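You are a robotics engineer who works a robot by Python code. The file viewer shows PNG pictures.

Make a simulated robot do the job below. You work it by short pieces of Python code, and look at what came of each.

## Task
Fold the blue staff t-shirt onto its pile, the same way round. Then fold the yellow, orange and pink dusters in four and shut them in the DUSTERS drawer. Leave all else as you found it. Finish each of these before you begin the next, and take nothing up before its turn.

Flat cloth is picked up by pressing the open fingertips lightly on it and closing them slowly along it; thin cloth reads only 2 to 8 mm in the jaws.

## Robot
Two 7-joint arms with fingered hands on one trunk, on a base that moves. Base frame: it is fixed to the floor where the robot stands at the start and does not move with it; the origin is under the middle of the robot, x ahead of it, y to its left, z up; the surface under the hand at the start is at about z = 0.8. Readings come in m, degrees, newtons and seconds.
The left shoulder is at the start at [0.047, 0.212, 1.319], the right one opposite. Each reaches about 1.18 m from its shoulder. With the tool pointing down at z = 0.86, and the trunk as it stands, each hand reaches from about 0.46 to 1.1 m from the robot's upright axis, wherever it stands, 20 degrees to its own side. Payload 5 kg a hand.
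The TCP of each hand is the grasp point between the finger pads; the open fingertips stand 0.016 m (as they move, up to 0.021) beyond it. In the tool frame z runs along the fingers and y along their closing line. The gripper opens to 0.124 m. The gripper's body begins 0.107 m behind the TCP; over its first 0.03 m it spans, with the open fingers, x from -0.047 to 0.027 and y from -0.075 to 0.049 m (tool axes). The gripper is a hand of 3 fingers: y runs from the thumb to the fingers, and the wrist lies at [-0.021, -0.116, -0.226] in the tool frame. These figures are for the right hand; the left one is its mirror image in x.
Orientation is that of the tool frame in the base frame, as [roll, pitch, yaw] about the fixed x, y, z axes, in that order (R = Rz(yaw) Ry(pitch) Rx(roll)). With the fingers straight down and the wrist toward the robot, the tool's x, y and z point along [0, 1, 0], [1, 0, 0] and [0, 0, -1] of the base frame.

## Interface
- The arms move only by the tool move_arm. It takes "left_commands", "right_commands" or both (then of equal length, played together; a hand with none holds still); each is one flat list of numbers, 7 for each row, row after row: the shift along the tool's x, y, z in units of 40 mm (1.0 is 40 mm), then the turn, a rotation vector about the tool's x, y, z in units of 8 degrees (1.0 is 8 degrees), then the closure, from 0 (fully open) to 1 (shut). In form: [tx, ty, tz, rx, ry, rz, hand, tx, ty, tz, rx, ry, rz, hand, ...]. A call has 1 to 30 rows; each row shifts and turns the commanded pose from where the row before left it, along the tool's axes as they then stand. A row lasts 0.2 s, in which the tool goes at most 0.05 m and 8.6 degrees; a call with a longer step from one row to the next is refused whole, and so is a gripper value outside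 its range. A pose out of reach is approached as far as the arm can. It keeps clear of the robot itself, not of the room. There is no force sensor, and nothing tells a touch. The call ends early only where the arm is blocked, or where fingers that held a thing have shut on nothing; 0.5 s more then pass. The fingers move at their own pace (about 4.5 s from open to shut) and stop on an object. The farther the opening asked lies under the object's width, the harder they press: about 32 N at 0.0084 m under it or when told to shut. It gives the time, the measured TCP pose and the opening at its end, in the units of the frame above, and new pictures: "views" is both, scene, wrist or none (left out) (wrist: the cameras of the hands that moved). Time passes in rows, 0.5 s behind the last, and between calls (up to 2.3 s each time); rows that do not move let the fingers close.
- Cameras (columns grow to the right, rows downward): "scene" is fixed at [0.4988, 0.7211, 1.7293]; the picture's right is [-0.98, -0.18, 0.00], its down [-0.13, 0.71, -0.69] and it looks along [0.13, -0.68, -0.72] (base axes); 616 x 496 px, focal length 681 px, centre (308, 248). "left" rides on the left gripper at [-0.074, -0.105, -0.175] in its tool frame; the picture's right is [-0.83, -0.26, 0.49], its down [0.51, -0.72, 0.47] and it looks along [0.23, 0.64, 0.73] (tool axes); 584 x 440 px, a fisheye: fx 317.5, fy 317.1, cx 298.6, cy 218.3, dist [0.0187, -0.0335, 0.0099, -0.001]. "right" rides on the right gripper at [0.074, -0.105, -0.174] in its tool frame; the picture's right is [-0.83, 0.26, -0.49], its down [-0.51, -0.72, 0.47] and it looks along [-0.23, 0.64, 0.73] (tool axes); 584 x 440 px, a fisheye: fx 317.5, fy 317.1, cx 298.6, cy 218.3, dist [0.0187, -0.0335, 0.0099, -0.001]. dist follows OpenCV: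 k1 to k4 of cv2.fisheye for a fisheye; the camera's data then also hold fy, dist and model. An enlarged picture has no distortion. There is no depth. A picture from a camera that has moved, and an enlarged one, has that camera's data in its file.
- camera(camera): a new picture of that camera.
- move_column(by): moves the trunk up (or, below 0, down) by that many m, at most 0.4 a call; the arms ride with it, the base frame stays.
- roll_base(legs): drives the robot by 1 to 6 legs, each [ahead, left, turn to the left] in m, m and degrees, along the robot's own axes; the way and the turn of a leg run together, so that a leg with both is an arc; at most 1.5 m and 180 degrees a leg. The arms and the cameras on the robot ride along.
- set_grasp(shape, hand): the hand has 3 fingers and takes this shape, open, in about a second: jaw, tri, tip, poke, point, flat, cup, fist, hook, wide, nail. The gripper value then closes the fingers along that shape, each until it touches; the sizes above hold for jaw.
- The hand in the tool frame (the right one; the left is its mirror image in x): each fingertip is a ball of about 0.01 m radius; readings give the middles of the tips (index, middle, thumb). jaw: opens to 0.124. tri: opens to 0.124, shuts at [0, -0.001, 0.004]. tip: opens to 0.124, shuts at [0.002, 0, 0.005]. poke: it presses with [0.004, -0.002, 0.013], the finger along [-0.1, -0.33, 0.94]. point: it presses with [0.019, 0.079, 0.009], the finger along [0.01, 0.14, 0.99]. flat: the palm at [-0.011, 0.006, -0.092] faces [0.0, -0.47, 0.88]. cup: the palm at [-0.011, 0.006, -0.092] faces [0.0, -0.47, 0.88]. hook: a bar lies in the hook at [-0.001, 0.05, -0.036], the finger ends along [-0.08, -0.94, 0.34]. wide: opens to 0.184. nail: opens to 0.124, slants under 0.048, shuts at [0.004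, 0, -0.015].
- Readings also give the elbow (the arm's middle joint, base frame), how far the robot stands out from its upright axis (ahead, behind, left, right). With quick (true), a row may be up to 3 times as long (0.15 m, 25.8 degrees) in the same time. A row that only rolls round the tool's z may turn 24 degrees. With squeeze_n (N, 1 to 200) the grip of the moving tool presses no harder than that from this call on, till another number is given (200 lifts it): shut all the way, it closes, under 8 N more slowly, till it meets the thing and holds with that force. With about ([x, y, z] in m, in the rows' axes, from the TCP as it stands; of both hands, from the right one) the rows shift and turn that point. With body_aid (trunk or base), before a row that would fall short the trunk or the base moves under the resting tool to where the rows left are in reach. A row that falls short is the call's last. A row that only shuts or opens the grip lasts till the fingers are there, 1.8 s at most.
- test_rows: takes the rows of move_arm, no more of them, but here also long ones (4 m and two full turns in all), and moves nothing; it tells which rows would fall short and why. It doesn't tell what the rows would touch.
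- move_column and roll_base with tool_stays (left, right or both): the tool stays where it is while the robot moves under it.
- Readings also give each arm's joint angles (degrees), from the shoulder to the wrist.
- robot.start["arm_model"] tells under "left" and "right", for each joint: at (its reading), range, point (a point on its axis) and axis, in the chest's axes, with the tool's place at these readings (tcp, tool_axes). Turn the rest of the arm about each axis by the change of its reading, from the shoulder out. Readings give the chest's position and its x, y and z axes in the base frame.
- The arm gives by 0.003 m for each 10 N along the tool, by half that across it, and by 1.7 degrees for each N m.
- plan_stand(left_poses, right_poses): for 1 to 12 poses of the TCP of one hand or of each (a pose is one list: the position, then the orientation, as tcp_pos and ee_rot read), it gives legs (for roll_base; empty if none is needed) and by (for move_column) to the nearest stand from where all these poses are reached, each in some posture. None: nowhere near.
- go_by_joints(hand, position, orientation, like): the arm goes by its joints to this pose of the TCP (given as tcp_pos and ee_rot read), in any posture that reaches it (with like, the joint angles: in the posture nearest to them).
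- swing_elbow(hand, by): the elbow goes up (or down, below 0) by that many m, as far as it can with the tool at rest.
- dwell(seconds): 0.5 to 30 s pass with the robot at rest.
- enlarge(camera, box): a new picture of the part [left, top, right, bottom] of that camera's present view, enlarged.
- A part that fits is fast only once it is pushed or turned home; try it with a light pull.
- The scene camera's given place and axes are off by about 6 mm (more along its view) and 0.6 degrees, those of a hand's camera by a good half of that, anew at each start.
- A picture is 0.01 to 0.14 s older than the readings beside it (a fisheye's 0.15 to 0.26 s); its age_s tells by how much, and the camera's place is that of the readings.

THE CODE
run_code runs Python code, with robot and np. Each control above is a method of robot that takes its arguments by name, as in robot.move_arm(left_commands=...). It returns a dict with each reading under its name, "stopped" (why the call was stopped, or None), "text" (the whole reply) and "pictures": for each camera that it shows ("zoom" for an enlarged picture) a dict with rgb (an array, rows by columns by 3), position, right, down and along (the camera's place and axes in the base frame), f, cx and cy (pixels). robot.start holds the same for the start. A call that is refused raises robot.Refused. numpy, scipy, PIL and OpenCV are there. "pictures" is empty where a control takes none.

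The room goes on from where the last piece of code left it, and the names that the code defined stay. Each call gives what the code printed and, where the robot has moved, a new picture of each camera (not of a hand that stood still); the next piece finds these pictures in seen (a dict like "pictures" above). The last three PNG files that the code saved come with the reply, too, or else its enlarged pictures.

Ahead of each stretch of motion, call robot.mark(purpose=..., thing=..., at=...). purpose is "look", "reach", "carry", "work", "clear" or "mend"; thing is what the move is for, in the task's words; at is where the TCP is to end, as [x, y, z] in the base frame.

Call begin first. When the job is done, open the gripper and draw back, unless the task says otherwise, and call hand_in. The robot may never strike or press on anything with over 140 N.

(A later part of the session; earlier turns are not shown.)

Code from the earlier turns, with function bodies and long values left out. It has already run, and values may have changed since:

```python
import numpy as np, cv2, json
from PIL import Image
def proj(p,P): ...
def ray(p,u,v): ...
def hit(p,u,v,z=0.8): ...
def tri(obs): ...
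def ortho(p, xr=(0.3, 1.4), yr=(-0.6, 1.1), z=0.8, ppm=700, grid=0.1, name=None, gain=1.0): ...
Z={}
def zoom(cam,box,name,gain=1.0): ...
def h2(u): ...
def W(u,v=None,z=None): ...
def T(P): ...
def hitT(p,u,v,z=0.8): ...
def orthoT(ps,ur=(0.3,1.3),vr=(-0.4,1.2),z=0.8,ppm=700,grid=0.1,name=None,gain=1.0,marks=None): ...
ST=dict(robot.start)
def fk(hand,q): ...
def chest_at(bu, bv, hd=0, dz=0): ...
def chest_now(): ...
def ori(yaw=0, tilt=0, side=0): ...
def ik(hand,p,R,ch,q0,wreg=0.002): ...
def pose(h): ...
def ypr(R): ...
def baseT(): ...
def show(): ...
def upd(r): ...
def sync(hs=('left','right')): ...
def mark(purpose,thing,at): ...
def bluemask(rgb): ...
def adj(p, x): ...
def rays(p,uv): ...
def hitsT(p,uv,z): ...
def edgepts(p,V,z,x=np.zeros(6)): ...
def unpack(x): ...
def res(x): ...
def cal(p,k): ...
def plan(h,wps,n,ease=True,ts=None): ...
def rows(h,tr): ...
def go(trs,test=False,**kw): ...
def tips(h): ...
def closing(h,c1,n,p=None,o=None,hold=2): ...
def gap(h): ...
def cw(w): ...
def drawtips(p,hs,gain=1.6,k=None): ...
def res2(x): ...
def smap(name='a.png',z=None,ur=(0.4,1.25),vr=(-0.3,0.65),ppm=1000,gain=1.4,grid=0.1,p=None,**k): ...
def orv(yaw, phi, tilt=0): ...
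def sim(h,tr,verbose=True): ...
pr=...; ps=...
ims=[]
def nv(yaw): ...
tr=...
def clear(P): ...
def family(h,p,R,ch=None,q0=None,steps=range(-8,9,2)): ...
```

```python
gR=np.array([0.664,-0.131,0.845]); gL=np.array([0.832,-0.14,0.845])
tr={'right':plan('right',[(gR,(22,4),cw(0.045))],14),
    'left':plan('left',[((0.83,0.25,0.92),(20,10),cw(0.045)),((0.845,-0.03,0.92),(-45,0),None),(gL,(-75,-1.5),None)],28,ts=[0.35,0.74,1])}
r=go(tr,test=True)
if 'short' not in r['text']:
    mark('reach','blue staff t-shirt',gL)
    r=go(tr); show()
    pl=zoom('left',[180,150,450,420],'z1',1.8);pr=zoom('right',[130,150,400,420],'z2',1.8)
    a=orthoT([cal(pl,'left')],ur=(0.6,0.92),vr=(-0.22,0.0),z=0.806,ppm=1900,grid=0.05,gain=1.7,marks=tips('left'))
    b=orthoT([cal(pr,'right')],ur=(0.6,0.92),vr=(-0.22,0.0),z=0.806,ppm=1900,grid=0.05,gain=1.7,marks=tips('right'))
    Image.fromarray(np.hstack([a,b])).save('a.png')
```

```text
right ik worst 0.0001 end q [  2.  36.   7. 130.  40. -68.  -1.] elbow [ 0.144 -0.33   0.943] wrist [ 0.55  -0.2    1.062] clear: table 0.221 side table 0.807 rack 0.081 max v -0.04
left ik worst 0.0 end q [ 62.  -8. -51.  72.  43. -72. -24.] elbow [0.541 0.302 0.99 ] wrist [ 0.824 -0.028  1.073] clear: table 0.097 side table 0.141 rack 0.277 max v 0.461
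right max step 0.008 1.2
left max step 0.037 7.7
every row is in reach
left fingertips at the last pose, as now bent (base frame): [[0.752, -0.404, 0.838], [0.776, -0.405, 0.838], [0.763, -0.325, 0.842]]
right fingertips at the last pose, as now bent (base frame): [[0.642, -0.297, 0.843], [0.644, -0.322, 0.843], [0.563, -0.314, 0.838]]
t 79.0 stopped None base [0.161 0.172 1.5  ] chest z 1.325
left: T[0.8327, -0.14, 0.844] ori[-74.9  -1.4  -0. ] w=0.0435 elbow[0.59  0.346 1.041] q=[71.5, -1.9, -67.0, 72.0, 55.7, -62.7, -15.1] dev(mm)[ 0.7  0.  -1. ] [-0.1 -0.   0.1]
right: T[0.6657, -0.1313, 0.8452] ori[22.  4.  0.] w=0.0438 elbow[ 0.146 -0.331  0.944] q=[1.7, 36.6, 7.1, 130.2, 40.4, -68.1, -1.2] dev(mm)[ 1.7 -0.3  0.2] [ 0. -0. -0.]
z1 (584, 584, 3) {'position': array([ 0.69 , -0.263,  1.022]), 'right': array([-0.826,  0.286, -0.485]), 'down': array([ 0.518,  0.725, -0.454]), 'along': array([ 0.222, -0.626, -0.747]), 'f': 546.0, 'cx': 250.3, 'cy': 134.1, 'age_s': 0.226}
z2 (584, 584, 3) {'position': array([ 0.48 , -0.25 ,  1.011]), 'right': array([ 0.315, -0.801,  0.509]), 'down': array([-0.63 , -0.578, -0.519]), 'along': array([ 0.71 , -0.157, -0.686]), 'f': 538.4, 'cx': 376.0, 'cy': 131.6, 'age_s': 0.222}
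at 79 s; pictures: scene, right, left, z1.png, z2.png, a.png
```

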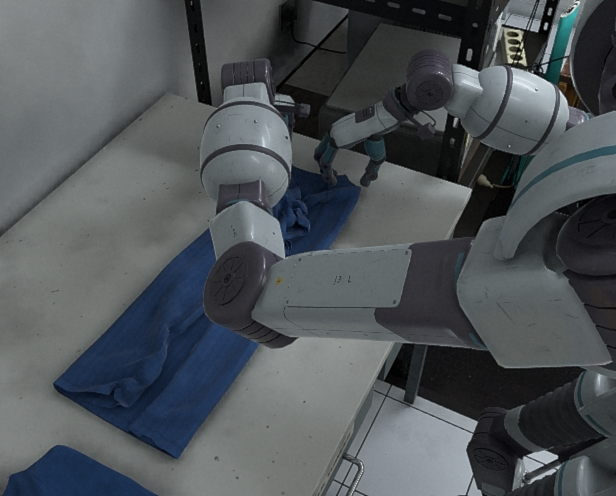

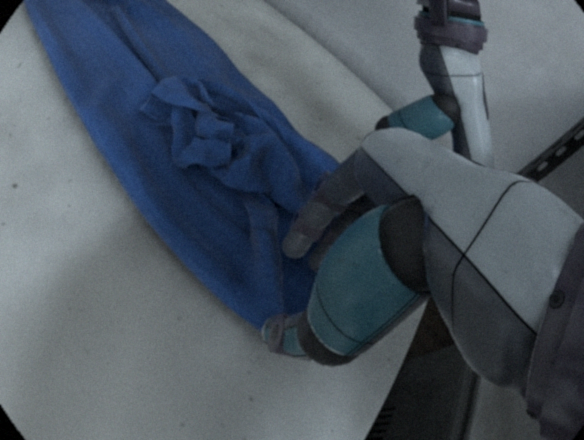

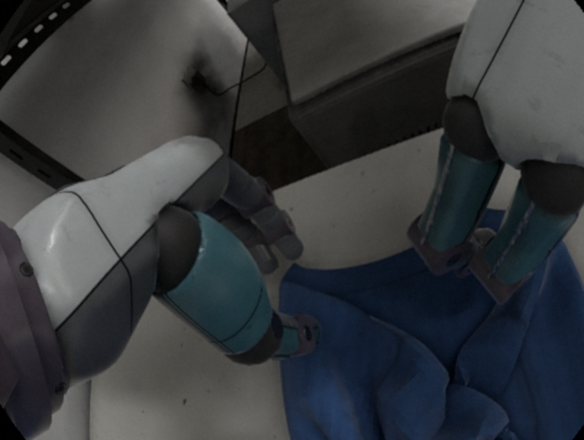

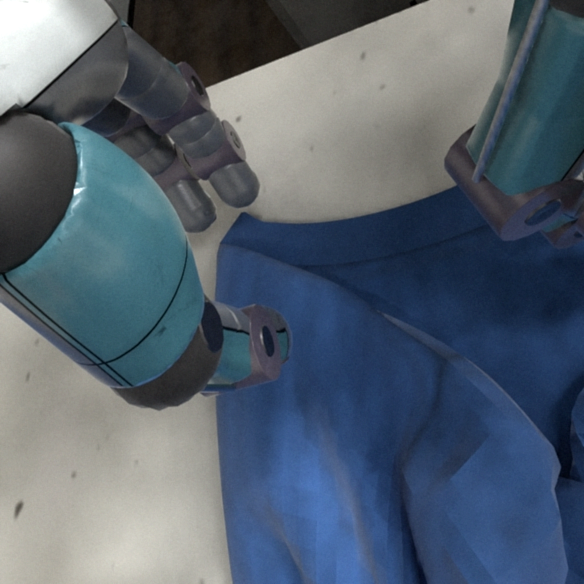

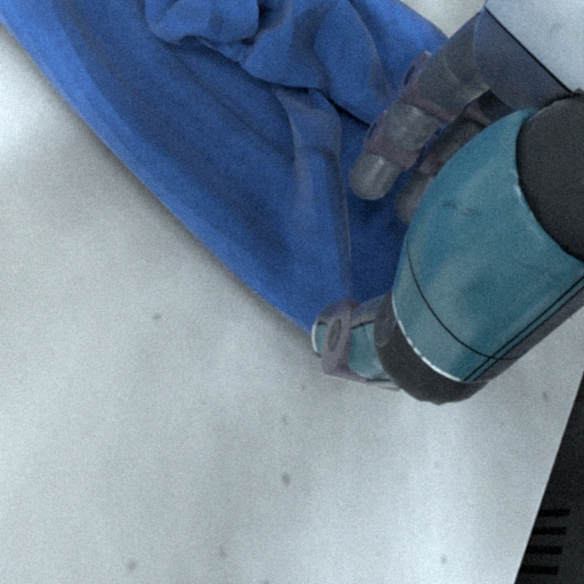

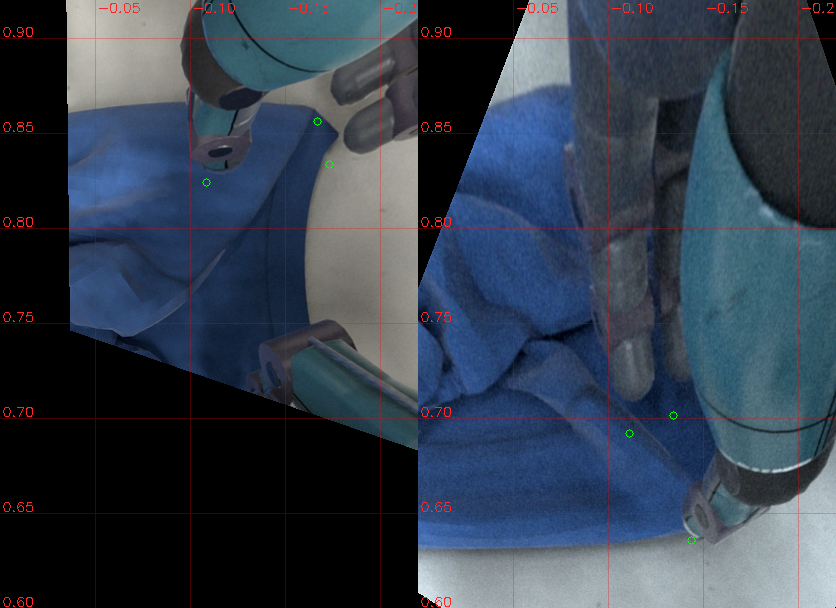

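```python
gR=np.array([0.663,-0.124,0.8135]); gL=np.array([0.835,-0.139,0.8125])
mark('reach','blue staff t-shirt',gL)
r=go({'right':plan('right',[(gR,None,None)],6),'left':plan('left',[(gL,None,None)],6)}); show(); print(ST['left_fingertips'],ST['right_fingertips'])
r=go({'left':closing('left',1.0,11,gL-0.014*nv(-75),(-75,0.5),1),'right':closing('right',1.0,11,gR+0.012*nv(22),(22,1.5),1)}); show(); print(ST['left_fingertips'],ST['right_fingertips'],gap('left'),gap('right'))
zoom('left',[220,170,480,400],'z1',2.0);zoom('right',[190,200,370,380],'z2',2.0);zoom('scene',[290,140,400,230],'z3',1.8)
```

```text
t 80.6 stopped None base [0.161 0.172 1.5  ] chest z 1.3254
left: T[0.8357, -0.1404, 0.8163] ori[-74.8  -1.4   0.1] w=0.0439 elbow[0.594 0.347 1.046] q=[72.5, -1.7, -71.0, 68.9, 58.3, -58.2, -15.7] dev(mm)[ 0.7 -1.4  3.8] [-0.1 -0.1  0.2]
right: T[0.6638, -0.125, 0.8162] ori[22.   3.9 -0.1] w=0.044 elbow[ 0.138 -0.32   0.937] q=[1.0, 35.1, 5.1, 128.0, 38.2, -65.4, -2.4] dev(mm)[ 0.8 -1.   2.7] [-0.1  0.1 -0. ]
[[-0.0078, 0.0322, 0.0049], [0.0157, 0.0322, 0.0048], [0.0001, -0.0339, 0.004]] [[0.0088, 0.0319, 0.005], [-0.0159, 0.0319, 0.0049], [-0.0015, -0.0318, 0.0027]]
t 83.8 stopped None base [0.161 0.172 1.5  ] chest z 1.3251
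left: T[0.8318, -0.1267, 0.8155] ori[-75.    0.7   0. ] w=0.0065 elbow[0.588 0.369 1.036] q=[71.1, 0.9, -70.3, 72.3, 58.3, -56.9, -16.0] dev(mm)[ 0.4 -1.3  3. ] [-0.2 -0.1 -0. ]
right: T[0.6752, -0.1197, 0.8152] ori[22.1  1.8  0. ] w=0.0077 elbow[ 0.161 -0.32   0.933] q=[4.4, 35.4, 2.8, 126.8, 37.6, -68.5, -1.1] dev(mm)[ 1.  -0.2  1.7] [ 0.1 -0.3  0.1]
[[-0.0062, 0.0124, 0.0038], [0.0154, 0.0101, 0.0027], [-0.001, -0.0071, 0.0012]] [[0.0075, 0.0119, 0.0042], [-0.0158, 0.0108, 0.0047], [0.0011, -0.009, 0.0012]] [0.02  0.024] [0.022 0.026]
z1 (584, 584, 3) {'position': array([ 0.693, -0.243,  0.989]), 'right': array([-0.827,  0.268, -0.494]), 'down': array([ 0.517,  0.708, -0.481]), 'along': array([ 0.221, -0.654, -0.724]), 'f': 570.1, 'cx': 162.0, 'cy': 129.4, 'age_s': 0.241}
z2 (584, 584, 3) {'position': array([ 0.498, -0.24 ,  0.985]), 'right': array([ 0.335, -0.798,  0.501]), 'down': array([-0.648, -0.581, -0.492]), 'along': array([ 0.684, -0.16 , -0.712]), 'f': 908.4, 'cx': 355.7, 'cy': 54.2, 'age_s': 0.238}
z3 (496, 616, 3) {'position': array([0.499, 0.721, 1.729]), 'right': array([-0.983, -0.185,  0.   ]), 'down': array([-0.133,  0.709, -0.692]), 'along': array([ 0.128, -0.68 , -0.722]), 'f': 3755.1, 'cx': 104.1, 'cy': 595.2, 'age_s': 0.045}
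at 84 s; pictures: scene, right, left, z1.png, z2.png, z3.png
```

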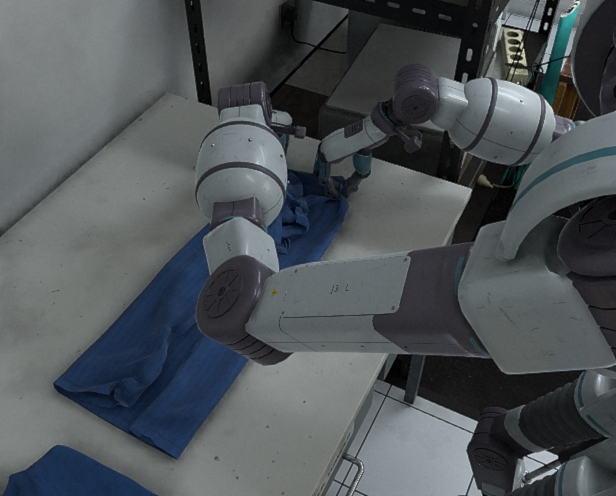

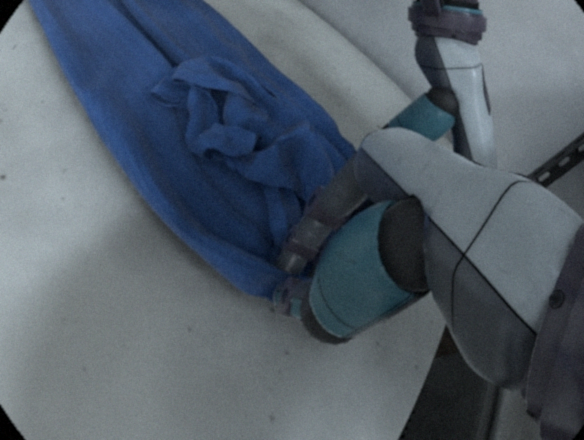

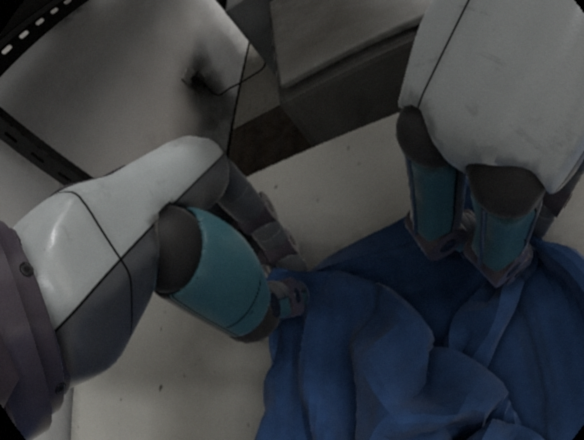

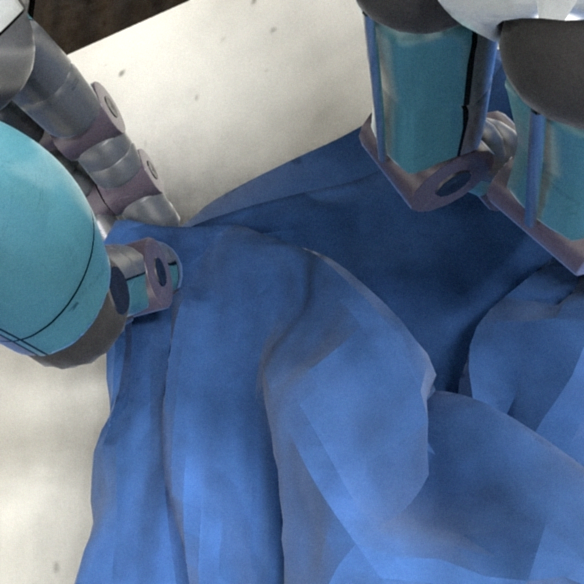

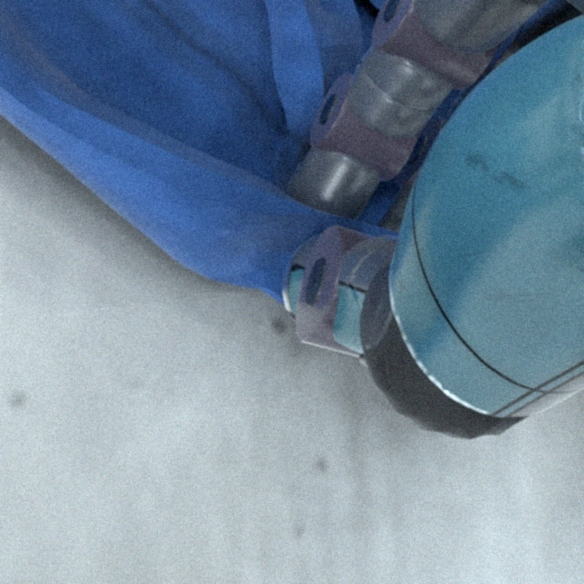

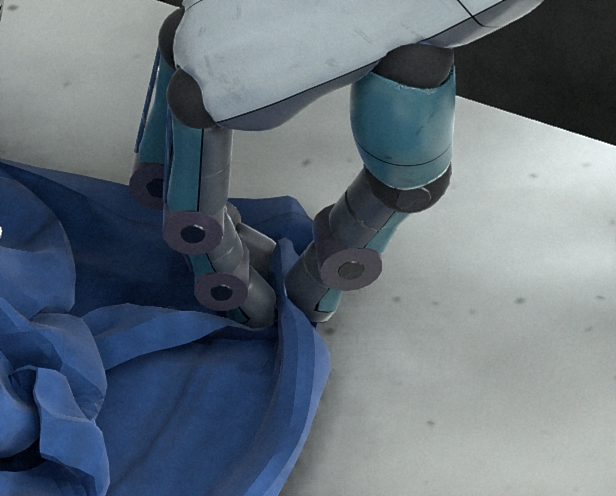

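```python
tr={'left':plan('left',[((0.835,-0.10,0.86),orv(-75,3,0),None),((0.838,0.02,0.985),orv(-75,15,5),None),((0.84,0.16,1.085),orv(-75,25,10),None)],20,ts=[0.18,0.6,1]),
    'right':plan('right',[((0.675,-0.093,0.86),orv(24,0,0),None),((0.675,0.025,0.985),orv(42,5,0),None),((0.675,0.16,1.08),orv(65,15,0),None)],20,ts=[0.18,0.6,1])}
r=go(tr,test=True)
```

```text
left ik worst 0.0002 end q [ 74.  39. -56. 117.  63. -54. -21.] elbow [0.524 0.674 1.116] wrist [0.737 0.313 1.26 ] clear: table 0.237 side table 0.277 rack 0.301 max v 0.674
right ik worst 0.0002 end q [ 50.  26. -28. 140.  48. -97.  -5.] elbow [ 0.472 -0.228  0.962] wrist [0.588 0.046 1.29 ] clear: table 0.151 side table 0.724 rack 0.07 max v 0.046
left max step 0.028 2.2
right max step 0.028 3.8
every row is in reach
left fingertips at the last pose, as now bent (base frame): [[0.847, -0.092, 1.082], [0.868, -0.089, 1.091], [0.853, -0.072, 1.081]]
right fingertips at the last pose, as now bent (base frame): [[0.698, -0.02, 1.075], [0.714, -0.036, 1.081], [0.688, -0.04, 1.078]]
at 84 s; pictures: scene
```

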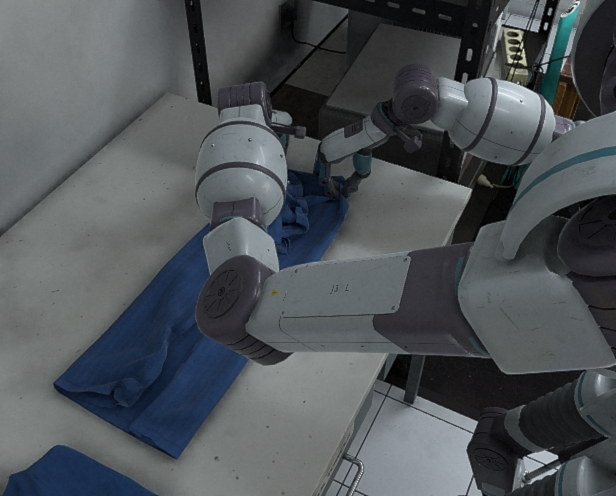

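```python
p,R=pose('right')
fam=family('right',p,R)
for k,q0,P in fam:
    if k in (0,2,4,6,8):
        q=q0; L_=[]
        for pp,RR,c in tr['right']:
            q,e,er,PP=ik('right',pp,RR,chest_now(),q); L_.append(np.r_[clear(PP),e])
        L_=np.array(L_); print(k,'start elbow',P[3],'end',q.round(0),PP[3],L_[:,:2].min(0),L_[:,2].max().round(4))
```

```text
0 start elbow [ 0.16  -0.32   0.933] end [ 50.  26. -28. 140.  48. -97.  -5.] [ 0.472 -0.228  0.962] [0.07  0.151] 0.0002
2 start elbow [ 0.156 -0.269  0.902] end [  47.   21.  -24.  140.   46. -101.   -9.] [ 0.462 -0.192  0.938] [0.103 0.127] 0.0002
4 start elbow [ 0.158 -0.215  0.876] end [  45.   16.  -21.  140.   43. -106.  -14.] [ 0.451 -0.15   0.917] [0.116 0.108] 0.0002
6 start elbow [ 0.166 -0.159  0.857] end [  43.    9.  -17.  140.   39. -110.  -19.] [ 0.438 -0.101  0.9  ] [0.123 0.093] 0.0002
8 start elbow [ 0.179 -0.102  0.844] end [  42.    7.  -16.  140.   38. -112.  -21.] [ 0.434 -0.083  0.895] [0.123 0.089] 0.0002
at 84 s; pictures: none, as the robot has not moved
```

```python
mark('work','blue staff t-shirt',[0.675,0.16,1.08])
r=upd(robot.swing_elbow(hand='right',by=-0.045)); show()
full=tr
r=go({h:t[:12] for h,t in full.items()}); show(); print(gap('left'),gap('right'))
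sim('right',full['right'][12:]);
```

```text
t 85.0 stopped None base [0.161 0.172 1.5  ] chest z 1.3251
left: T[0.8319, -0.1265, 0.8159] ori[-74.9   0.7   0.1] w=0.002 elbow[0.589 0.37  1.036] q=[71.1, 0.9, -70.3, 72.5, 58.2, -57.0, -15.8] dev(mm)[ 0.5 -1.   3.4] [-0.2 -0.1  0.1]
right: T[0.6754, -0.1197, 0.8152] ori[22.1  1.5  0. ] w=0.0069 elbow[ 0.158 -0.253  0.893] q=[5.7, 25.7, 8.0, 126.7, 36.0, -75.2, -9.9] dev(mm)[ 1.2 -0.2  1.7] [ 0.  -0.   0.1]
t 89.1 stopped None base [0.161 0.172 1.5  ] chest z 1.3247
left: T[0.8397, 0.0294, 0.9921] ori[-76.7   9.1  14.9] w=0.0 elbow[0.581 0.549 1.076] q=[74.6, 22.6, -63.2, 104.6, 55.0, -60.0, -11.8] dev(mm)[ 1.6  0.7 -0.3] [-0.   0.4  0.2]
right: T[0.6767, 0.0335, 0.9921] ori[43.8  4.1 -3.7] w=0.0046 elbow[ 0.328 -0.247  0.901] q=[28.5, 26.8, -7.5, 139.4, 42.8, -96.5, -5.0] dev(mm)[ 1.7  0.1 -0. ] [0.3 0.2 0.1]
[0.019 0.02 ] [0.022 0.024]
right ik worst 0.0001 end q [  47.   20.  -23.  140.   45. -103.  -10.] elbow [ 0.461 -0.181  0.932] wrist [0.588 0.046 1.29 ] clear: table 0.12 side table 0.714 rack 0.116 max v 0.046
at 89 s; pictures: scene, right, left
```

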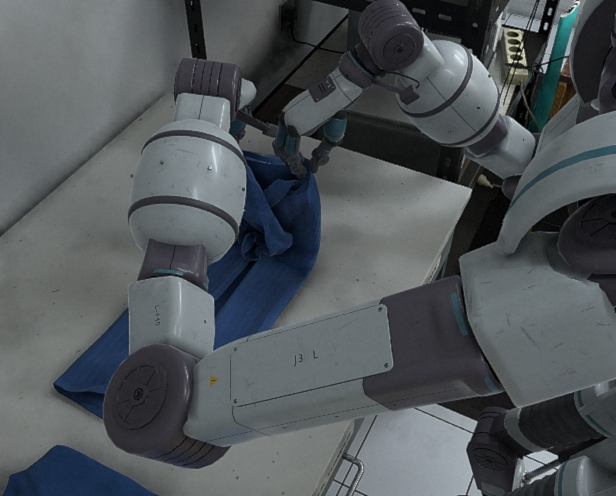

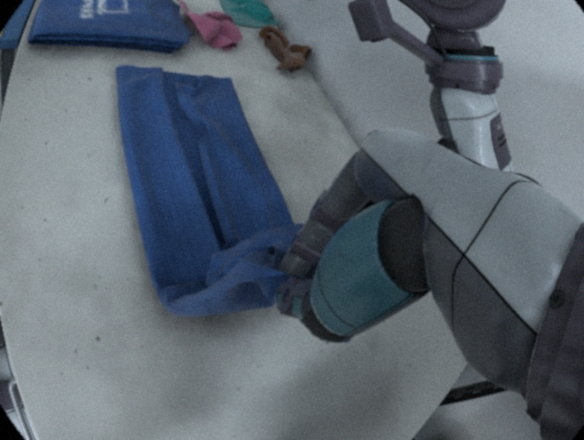

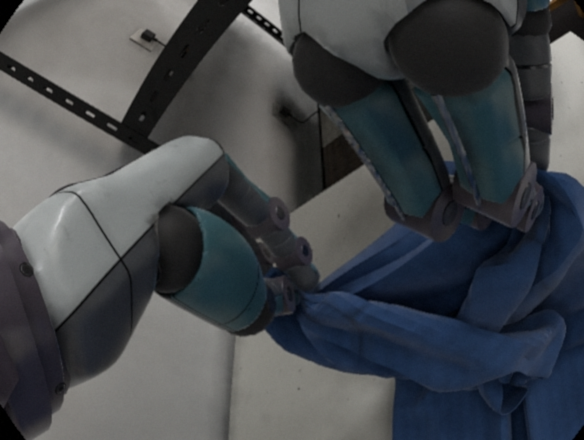

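```python
tr={'left':plan('left',[((0.852,0.16,1.085),orv(-75,25,10),None)],9),
    'right':plan('right',[((0.672,0.16,1.08),orv(65,15,0),None)],9)}
mark('work','blue staff t-shirt',[0.672,0.16,1.08])
r=go(tr); show(); print(gap('left'),gap('right'))
zoom('scene',[150,100,370,330],'z3',1.8);zoom('left',[250,180,584,440],'z1',1.8);zoom('right',[60,80,360,380],'z2',1.6)
```

```text
t 91.6 stopped None base [0.161 0.172 1.5  ] chest z 1.3252
left: T[0.8531, 0.1602, 1.0844] ori[-80.4  15.2  24.7] w=0.0 elbow[0.53  0.67  1.119] q=[75.1, 38.8, -55.7, 114.7, 64.3, -53.4, -22.0] dev(mm)[ 1.1  0.2 -0.6] [0.1 0.3 0.1]
right: T[0.6737, 0.16, 1.08] ori[ 65.8   6.4 -13.3] w=0.0046 elbow[ 0.465 -0.2    0.943] q=[47.8, 22.4, -25.0, 139.9, 46.4, -100.4, -7.5] dev(mm)[ 1.7 -0.   0. ] [0.3 0.3 0.1]
[0.019 0.02 ] [0.022 0.024]
z3 (496, 616, 3) {'position': array([0.499, 0.721, 1.729]), 'right': array([-0.983, -0.185,  0.   ]), 'down': array([-0.133,  0.709, -0.692]), 'along': array([ 0.128, -0.68 , -0.722]), 'f': 1469.4, 'cx': 411.5, 'cy': 319.2, 'age_s': 0.043}
z1 (584, 584, 3) {'position': array([0.74 , 0.069, 1.181]), 'right': array([-0.541,  0.104, -0.834]), 'down': array([ 0.723,  0.563, -0.399]), 'along': array([ 0.429, -0.82 , -0.38 ]), 'f': 250.6, 'cx': 46.3, 'cy': 46.3, 'age_s': 0.252}
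z2 (584, 584, 3) {'position': array([ 0.528, -0.053,  1.219]), 'right': array([ 0.652, -0.306,  0.694]), 'down': array([ 0.022, -0.907, -0.42 ]), 'along': array([ 0.758,  0.289, -0.585]), 'f': 443.2, 'cx': 480.3, 'cy': 263.4, 'age_s': 0.243}
at 93 s; pictures: scene, right, left, z3.png, z1.png, z2.png
```

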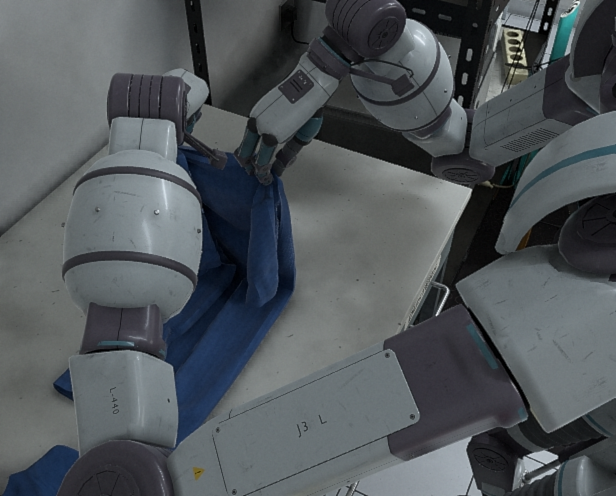

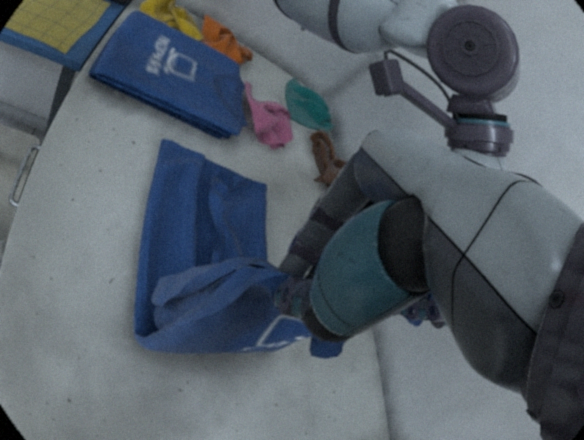

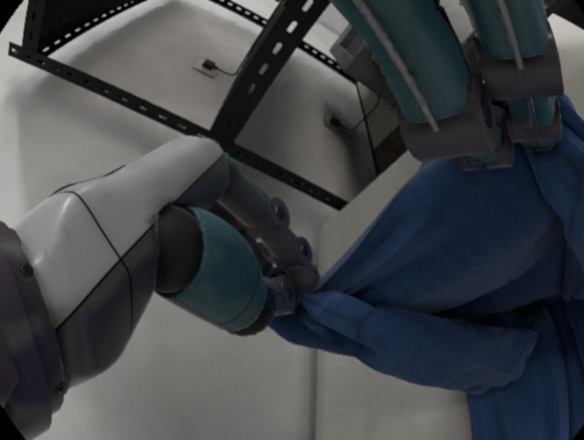

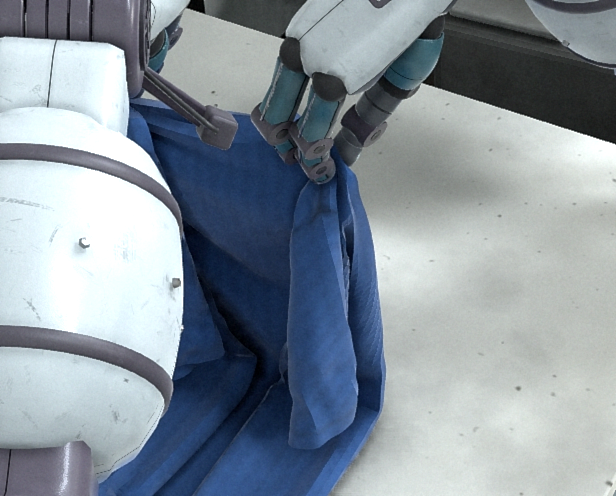

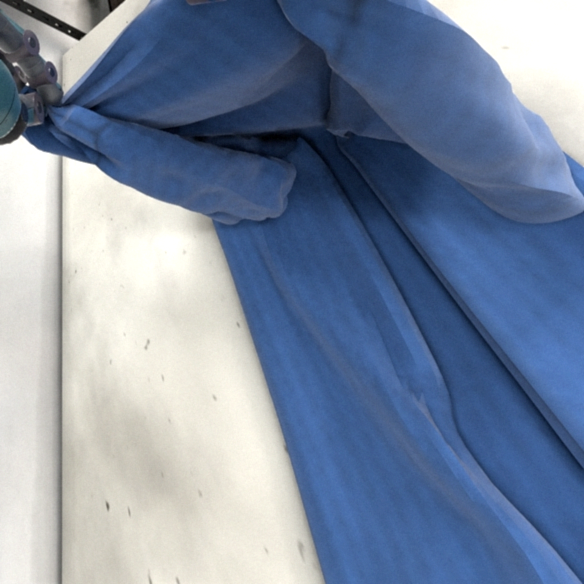

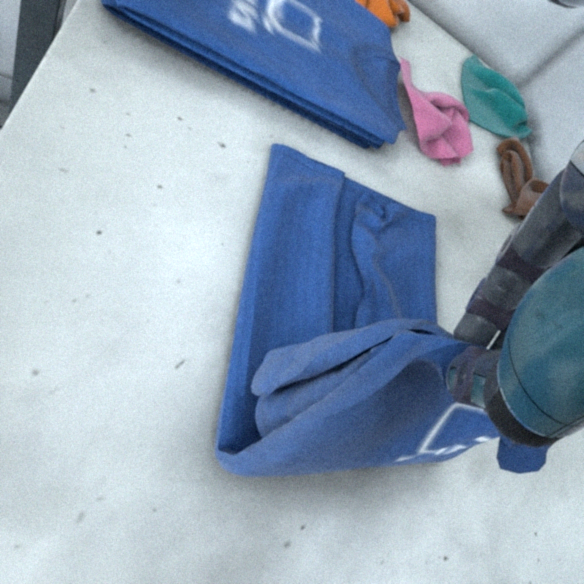

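```python
P8=dict(seen); Z8=dict(Z)
orthoT([cal(Z['z2'],'right'),cal(P8['right'],'right')],ur=(0.4,1.25),vr=(0.05,1.1),z=0.805,ppm=900,name='b.png',gain=1.4)
tr={'left':plan('left',[((0.857,0.315,0.965),orv(-78,15,18),None),((0.862,0.462,0.838),orv(-82,5,25),None)],20,ts=[0.5,1]),
    'right':plan('right',[((0.678,0.315,0.962),orv(68,8,-8),None),((0.684,0.462,0.838),orv(70,0,-15),None)],20,ts=[0.5,1])}
r=go(tr,test=True)
```

```text
left ik worst 0.0 end q [ 55.  49. -44.  76. 122. -66. -91.] elbow [0.41  0.733 1.066] wrist [0.842 0.663 0.992] clear: table 0.192 side table 0.192 rack 0.629 max v 0.748
right ik worst 0.0002 end q [ 52.  -5. -54.  93.  28. -93.  -6.] elbow [0.488 0.039 0.932] wrist [0.686 0.404 1.086] clear: table 0.122 side table 0.335 rack 0.112 max v 0.404
left max step 0.025 1.5
right max step 0.025 1.7
every row is in reach
left fingertips at the last pose, as now bent (base frame): [[0.944, 0.205, 0.834], [0.97, 0.189, 0.839], [0.962, 0.208, 0.837]]
right fingertips at the last pose, as now bent (base frame): [[0.788, 0.266, 0.831], [0.802, 0.252, 0.832], [0.78, 0.248, 0.838]]
at 96 s; pictures: scene, b.png
```

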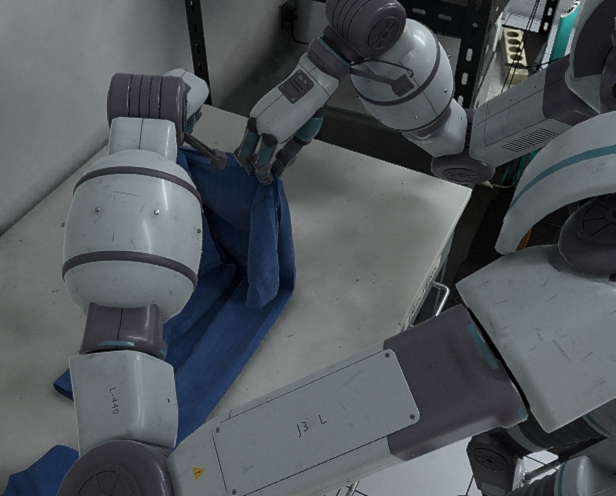

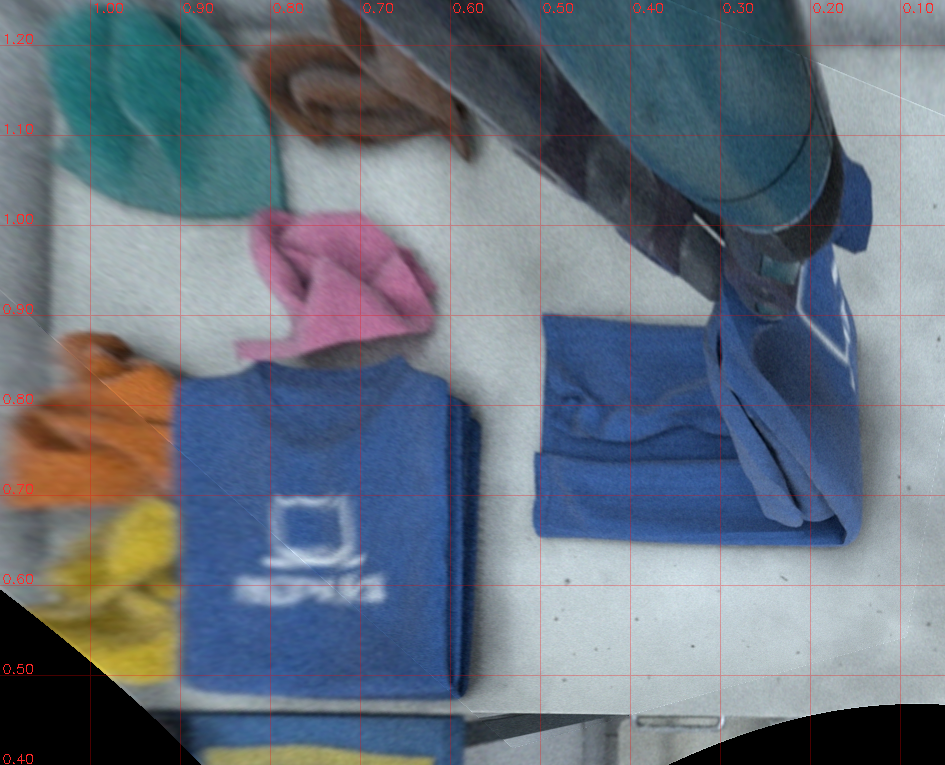

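```python
mark('work','blue staff t-shirt',[0.684,0.462,0.838])
r=go(tr); show(); print(gap('left'),gap('right'))
smap(z=0.815,ur=(0.5,1.05),vr=(0.05,0.65),ppm=1400,grid=0.05,gain=1.6);zoom('left',[250,180,584,440],'z1',1.6);zoom('right',[60,120,380,440],'z2',1.6)
```

```text
t 101.2 stopped None base [0.161 0.172 1.5  ] chest z 1.3246
left: T[0.863, 0.462, 0.8377] ori[-84.5  25.7   5.6] w=0.0 elbow[0.411 0.731 1.061] q=[54.9, 48.2, -42.7, 75.3, 121.3, -66.3, -90.9] dev(mm)[ 1.  -0.  -0.3] [-0.1 -0.1 -0.1]
right: T[0.6854, 0.4615, 0.8379] ori[ 70.1 -14.9   0.2] w=0.0046 elbow[0.543 0.002 0.97 ] q=[60.4, 0.2, -64.0, 92.4, 38.1, -86.6, 3.0] dev(mm)[ 1.4 -0.5 -0.1] [ 0.2  0.2 -0. ]
[0.019 0.02 ] [0.022 0.022]
z1 (584, 584, 3) {'position': array([0.899, 0.387, 0.943]), 'right': array([-0.768,  0.129, -0.627]), 'down': array([ 0.625,  0.362, -0.691]), 'along': array([ 0.138, -0.923, -0.359]), 'f': 250.6, 'cx': 46.3, 'cy': 46.3, 'age_s': 0.225}
z2 (584, 584, 3) {'position': array([0.694, 0.251, 1.033]), 'right': array([ 0.896, -0.18 ,  0.405]), 'down': array([-0.07 , -0.96 , -0.272]), 'along': array([ 0.438,  0.216, -0.873]), 'f': 377.3, 'cx': 464.3, 'cy': 151.7, 'age_s': 0.214}
at 103 s; pictures: scene, right, left, a.png, z1.png, z2.png
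```

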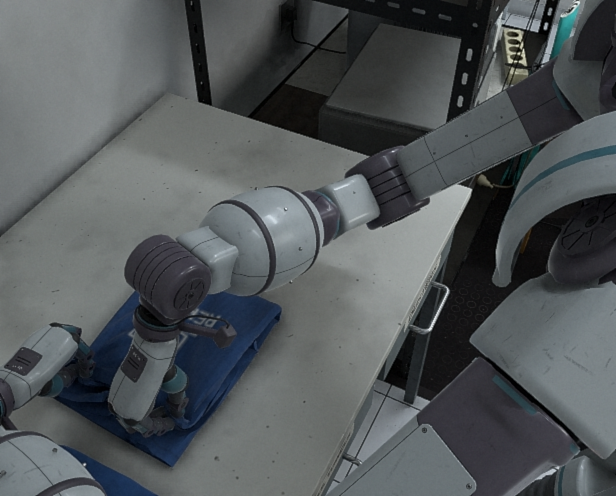

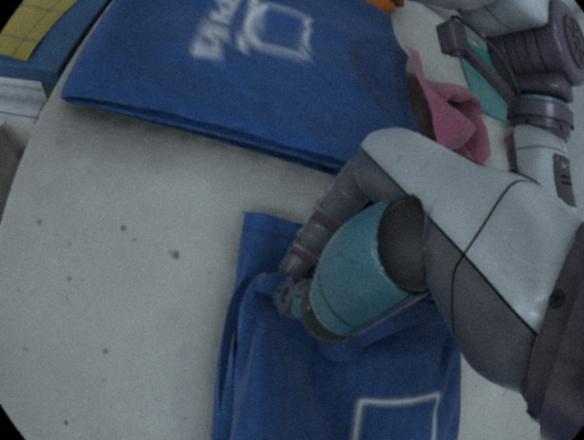

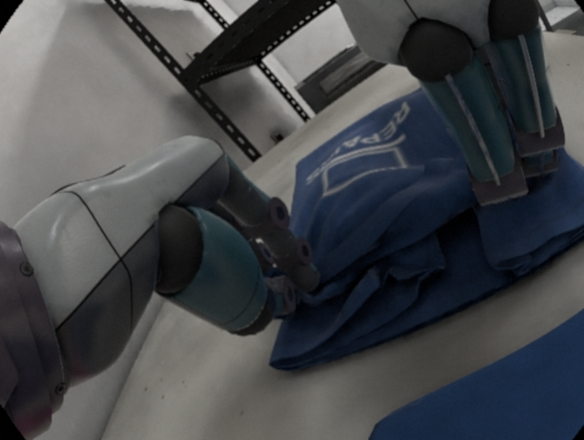

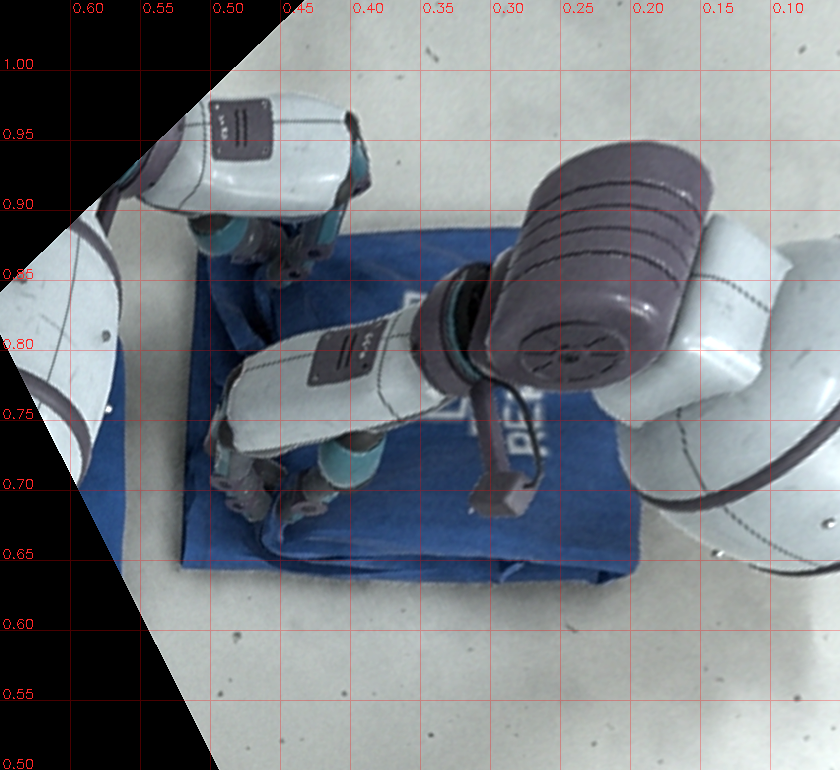

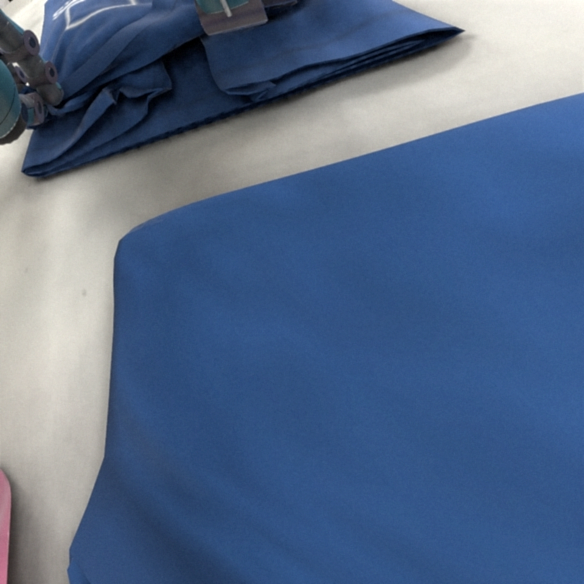

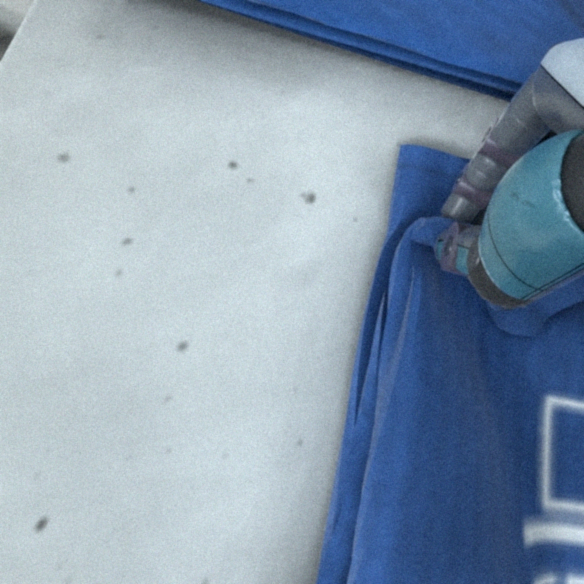

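```python
tr={'left':plan('left',[((0.866,0.475,0.836),orv(-85,3,15),cw(0.025)),((0.868,0.505,0.838),orv(-85,0,5),None),((0.88,0.53,0.90),orv(-70,0,0),cw(0.06))],16,ts=[0.35,0.6,1]),
    'right':plan('right',[((0.681,0.477,0.836),orv(72,0,-8),cw(0.025)),((0.679,0.507,0.838),orv(72,0,0),None),((0.675,0.50,0.90),orv(70,0,0),cw(0.06))],16,ts=[0.35,0.6,1])}
r=go(tr,test=True)
if 'short' not in r['text']:
    mark('clear','blue staff t-shirt',[0.675,0.50,0.90])
    r=go(tr); show()
    pl=zoom('left',[250,130,584,440],'z1',1.6);pr=zoom('right',[150,150,450,440],'z2',1.6)
    a=orthoT([cal(pl,'left')],ur=(0.6,0.95),vr=(0.15,0.6),z=0.815,ppm=1300,grid=0.05,gain=1.6)
    b=orthoT([cal(pr,'right')],ur=(0.6,0.95),vr=(0.15,0.6),z=0.815,ppm=1300,grid=0.05,gain=1.6)
    Image.fromarray(np.hstack([a,b])).save('a.png')
```

```text
left ik worst 0.0001 end q [ 69.  55. -54.  83.  98. -67. -57.] elbow [0.434 0.765 1.143] wrist [0.86  0.646 1.126] clear: table 0.196 side table 0.196 rack 0.744 max v 0.765
right ik worst 0.0001 end q [ 58.   1. -61. 101.  35. -79.   5.] elbow [ 0.53  -0.007  0.958] wrist [0.655 0.384 1.126] clear: table 0.145 side table 0.324 rack 0.289 max v 0.402
left max step 0.012 3.4
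right max step 0.013 2.6
every row is in reach
left fingertips at the last pose, as now bent (base frame): [[0.98, 0.264, 0.897], [1.01, 0.254, 0.893], [0.998, 0.269, 0.898]]
right fingertips at the last pose, as now bent (base frame): [[0.791, 0.306, 0.896], [0.805, 0.292, 0.897], [0.782, 0.287, 0.898]]
t 110.6 stopped None base [0.161 0.172 1.5  ] chest z 1.3247
left: T[0.8813, 0.5292, 0.9] ori[-70.2  -0.1  -0.1] w=0.0582 elbow[0.436 0.764 1.144] q=[69.5, 54.6, -54.2, 83.1, 98.5, -67.0, -56.7] dev(mm)[ 1.3 -0.8  0. ] [ 0.1  0.1 -0.2]
right: T[0.6757, 0.4998, 0.9002] ori[70.  -0.1  0.3] w=0.0578 elbow[ 0.529 -0.005  0.957] q=[57.8, 0.8, -60.7, 100.9, 35.4, -79.2, 4.5] dev(mm)[ 0.7 -0.2  0.2] [0.  0.3 0. ]
z1 (584, 584, 3) {'position': array([0.913, 0.365, 1.075]), 'right': array([-0.848,  0.205, -0.489]), 'down': array([ 0.455,  0.755, -0.471]), 'along': array([ 0.273, -0.622, -0.734]), 'f': 228.7, 'cx': 93.3, 'cy': 93.3, 'age_s': 0.219}
z2 (584, 584, 3) {'position': array([0.667, 0.251, 1.074]), 'right': array([ 0.829, -0.276,  0.487]), 'down': array([-0.015, -0.881, -0.473]), 'along': array([ 0.56 ,  0.384, -0.734]), 'f': 463.7, 'cx': 288.4, 'cy': 130.2, 'age_s': 0.215}
at 111 s; pictures: scene, right, left, z1.png, z2.png, a.png
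```

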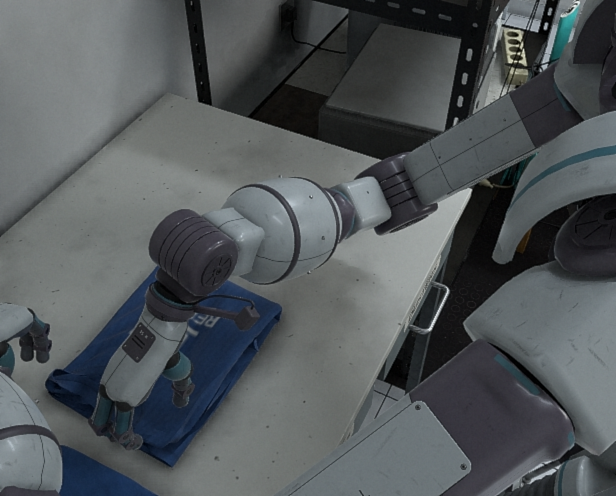

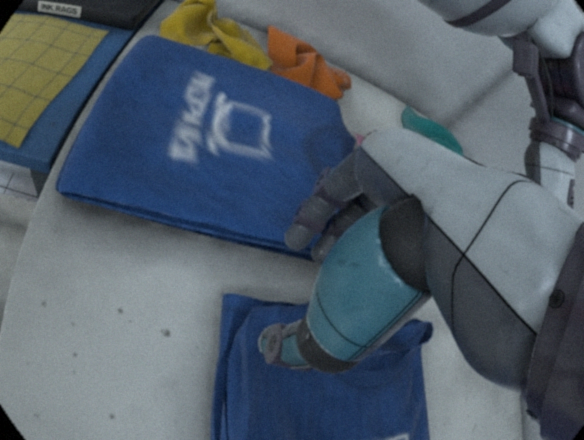

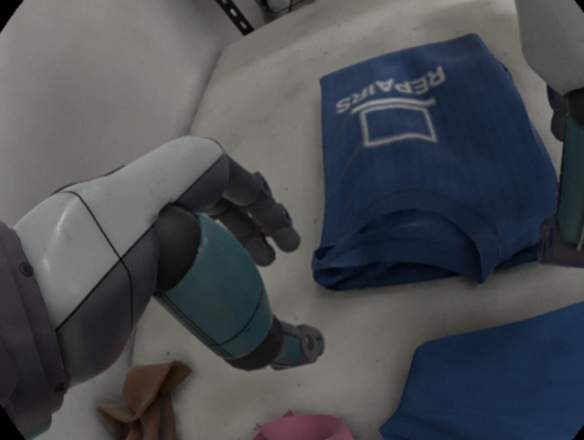

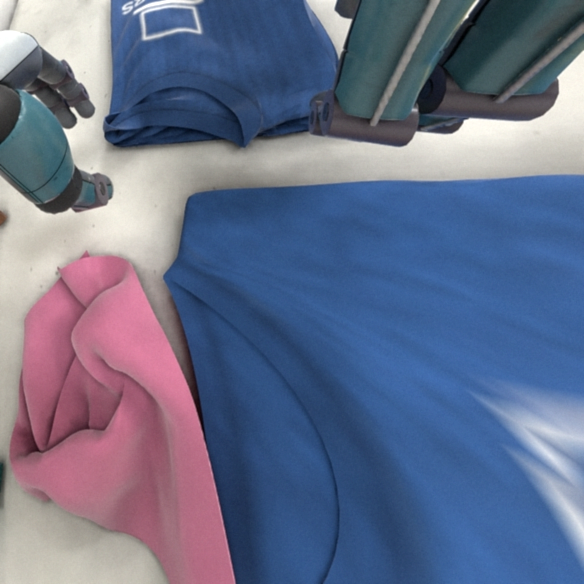

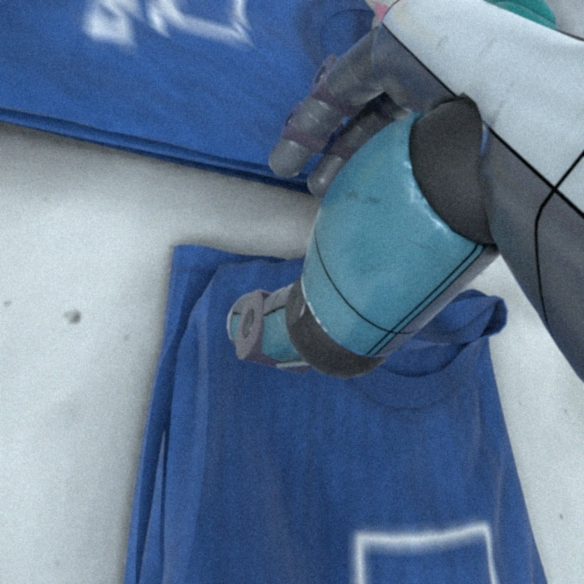

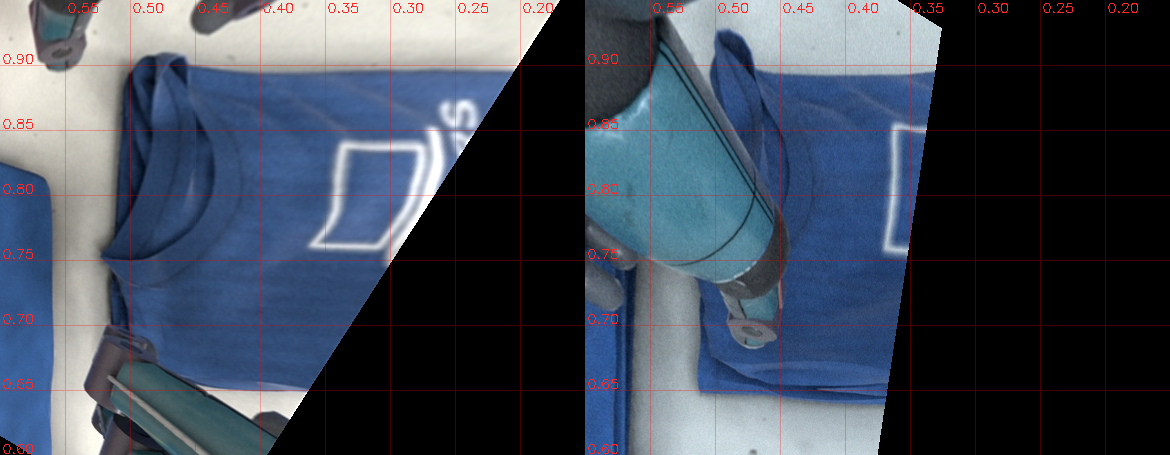

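```python
P9=dict(seen); Z9=dict(Z)
orthoT([cal(P9['right'],'right')],ur=(0.4,1.0),vr=(0.5,1.1),z=0.835,ppm=1200,name='b.png',gain=1.6,grid=0.05)
ch=chest_now()
def chain(h,L_,q=None,ch=None):
    ch=ch or chest_now(); q=ST[h+'_joint angles'] if q is None else q
    for p,R in L_:
        R=R if isinstance(R,np.ndarray) else ori(*R)
        q,e,er,P=ik(h,p,R,ch,q); print(h,p,ypr(R).round(0),q.round(0),round(e,3),round(er,1),'elbow',P[3],'wrist',P[5])
    return q
chain('left',[((0.8,0.66,0.92),(-20,0)),((0.7,0.6,0.9),(30,0)),((0.675,0.485,0.815),(60,0)),((0.675,0.44,1.0),orv(60,12)),((0.66,0.44,1.15),orv(60,25)),((0.55,0.62,1.17),(15,20)),((0.50,0.80,1.15),(-20,15)),((0.64,0.80,1.0),(-20,8)),((0.78,0.80,0.86),(-20,0))])
chain('right',[((0.78,0.38,0.9),(90,0)),((0.865,0.485,0.815),(100,0)),((0.865,0.44,1.0),orv(100,12)),((0.85,0.44,1.15),orv(100,25)),((0.68,0.49,1.17),(60,20)),((0.50,0.61,1.15),(30,15)),((0.64,0.61,1.0),(25,8)),((0.78,0.61,0.86),(20,0))]);
```

```text
left (0.8, 0.66, 0.92) [-20.  -0.   0.] [ 59.  78. -54. 104.  76. -42.   3.] 0.0 0.0 elbow [0.284 0.849 1.235] wrist [0.698 0.72  1.145]
left (0.7, 0.6, 0.9) [30. -0.  0.] [ 50.  79. -54. 128.  30. -73.  86.] 0.0 0.0 elbow [0.268 0.849 1.225] wrist [0.589 0.561 1.126]
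left (0.675, 0.485, 0.815) [60. -0.  0.] [  47.   55.  -58.  126.   18. -107.  114.] 0.0 0.0 elbow [0.349 0.761 1.062] wrist [0.599 0.396 1.041]
left (0.675, 0.44, 1.0) [ 61.   6. -10.] [  99.   58.  -99.  141.   40. -112.  142.] 0.004 0.5 elbow [0.469 0.779 1.266] wrist [0.559 0.349 1.204]
left (0.66, 0.44, 1.15) [ 62.  12. -22.] [ 130.   54. -109.  141.   59. -112.  148.] 0.052 7.6 elbow [0.485 0.758 1.417] wrist [0.574 0.331 1.341]
left (0.55, 0.62, 1.17) [15. 20.  0.] [ 92. 119. -70. 141.  69. -43.  47.] 0.067 10.5 elbow [-0.003  0.811  1.39 ] wrist [0.421 0.685 1.37 ]
left (0.5, 0.8, 1.15) [-20.  15.   0.] [107. 129. -87. 121. 124. -47. -42.] 0.0 0.0 elbow [-0.082  0.77   1.33 ] wrist [0.347 0.878 1.338]
left (0.64, 0.8, 1.0) [-20.   8.   0.] [ 99. 107. -97. 110. 111. -33. -34.] 0.0 0.0 elbow [0.085 0.849 1.332] wrist [0.51  0.87  1.207]
left (0.78, 0.8, 0.86) [-20.  -0.   0.] [  93.   82. -101.   88.  108.  -29.  -30.] 0.0 0.0 elbow [0.283 0.855 1.284] wrist [0.678 0.86  1.085]
right (0.78, 0.38, 0.9) [90. -0.  0.] [ 65.  11. -55.  93.  62. -77. -28.] 0.0 0.0 elbow [ 0.572 -0.095  1.003] wrist [0.801 0.264 1.125]
right (0.865, 0.485, 0.815) [100.  -0.   0.] [ 72.  -6. -57.  54.  69. -70. -55.] 0.0 0.0 elbow [0.601 0.054 1.049] wrist [0.906 0.375 1.04 ]
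right (0.865, 0.44, 1.0) [100.  -2. -12.] [ 78.   3. -56.  81.  65. -77. -41.] 0.0 0.0 elbow [ 0.636 -0.026  1.088] wrist [0.858 0.33  1.229]
right (0.85, 0.44, 1.15) [ 99.  -4. -25.] [ 86.   4. -55.  93.  60. -82. -34.] 0.0 0.0 elbow [ 0.665 -0.034  1.153] wrist [0.792 0.33  1.372]
right (0.68, 0.49, 1.17) [60. 20.  0.] [ 70.   0. -52. 119.  34. -85.  23.] 0.0 0.0 elbow [ 0.6   -0.     1.034] wrist [0.606 0.318 1.342]
right (0.5, 0.61, 1.15) [30. 15.  0.] [ 101.  -20.  -85.  113.   33. -108.   91.] 0.0 0.0 elbow [0.642 0.171 1.262] wrist [0.363 0.506 1.338]
right (0.64, 0.61, 1.0) [25.  8. -0.] [ 94. -12. -93.  99.  30. -90.  87.] 0.0 0.0 elbow [0.655 0.108 1.196] wrist [0.517 0.529 1.207]
right (0.78, 0.61, 0.86) [20. -0.  0.] [ 88. -13. -95.  72.  34. -72.  77.] 0.0 0.0 elbow [0.637 0.114 1.148] wrist [0.678 0.55  1.085]
at 111 s; pictures: b.png
```

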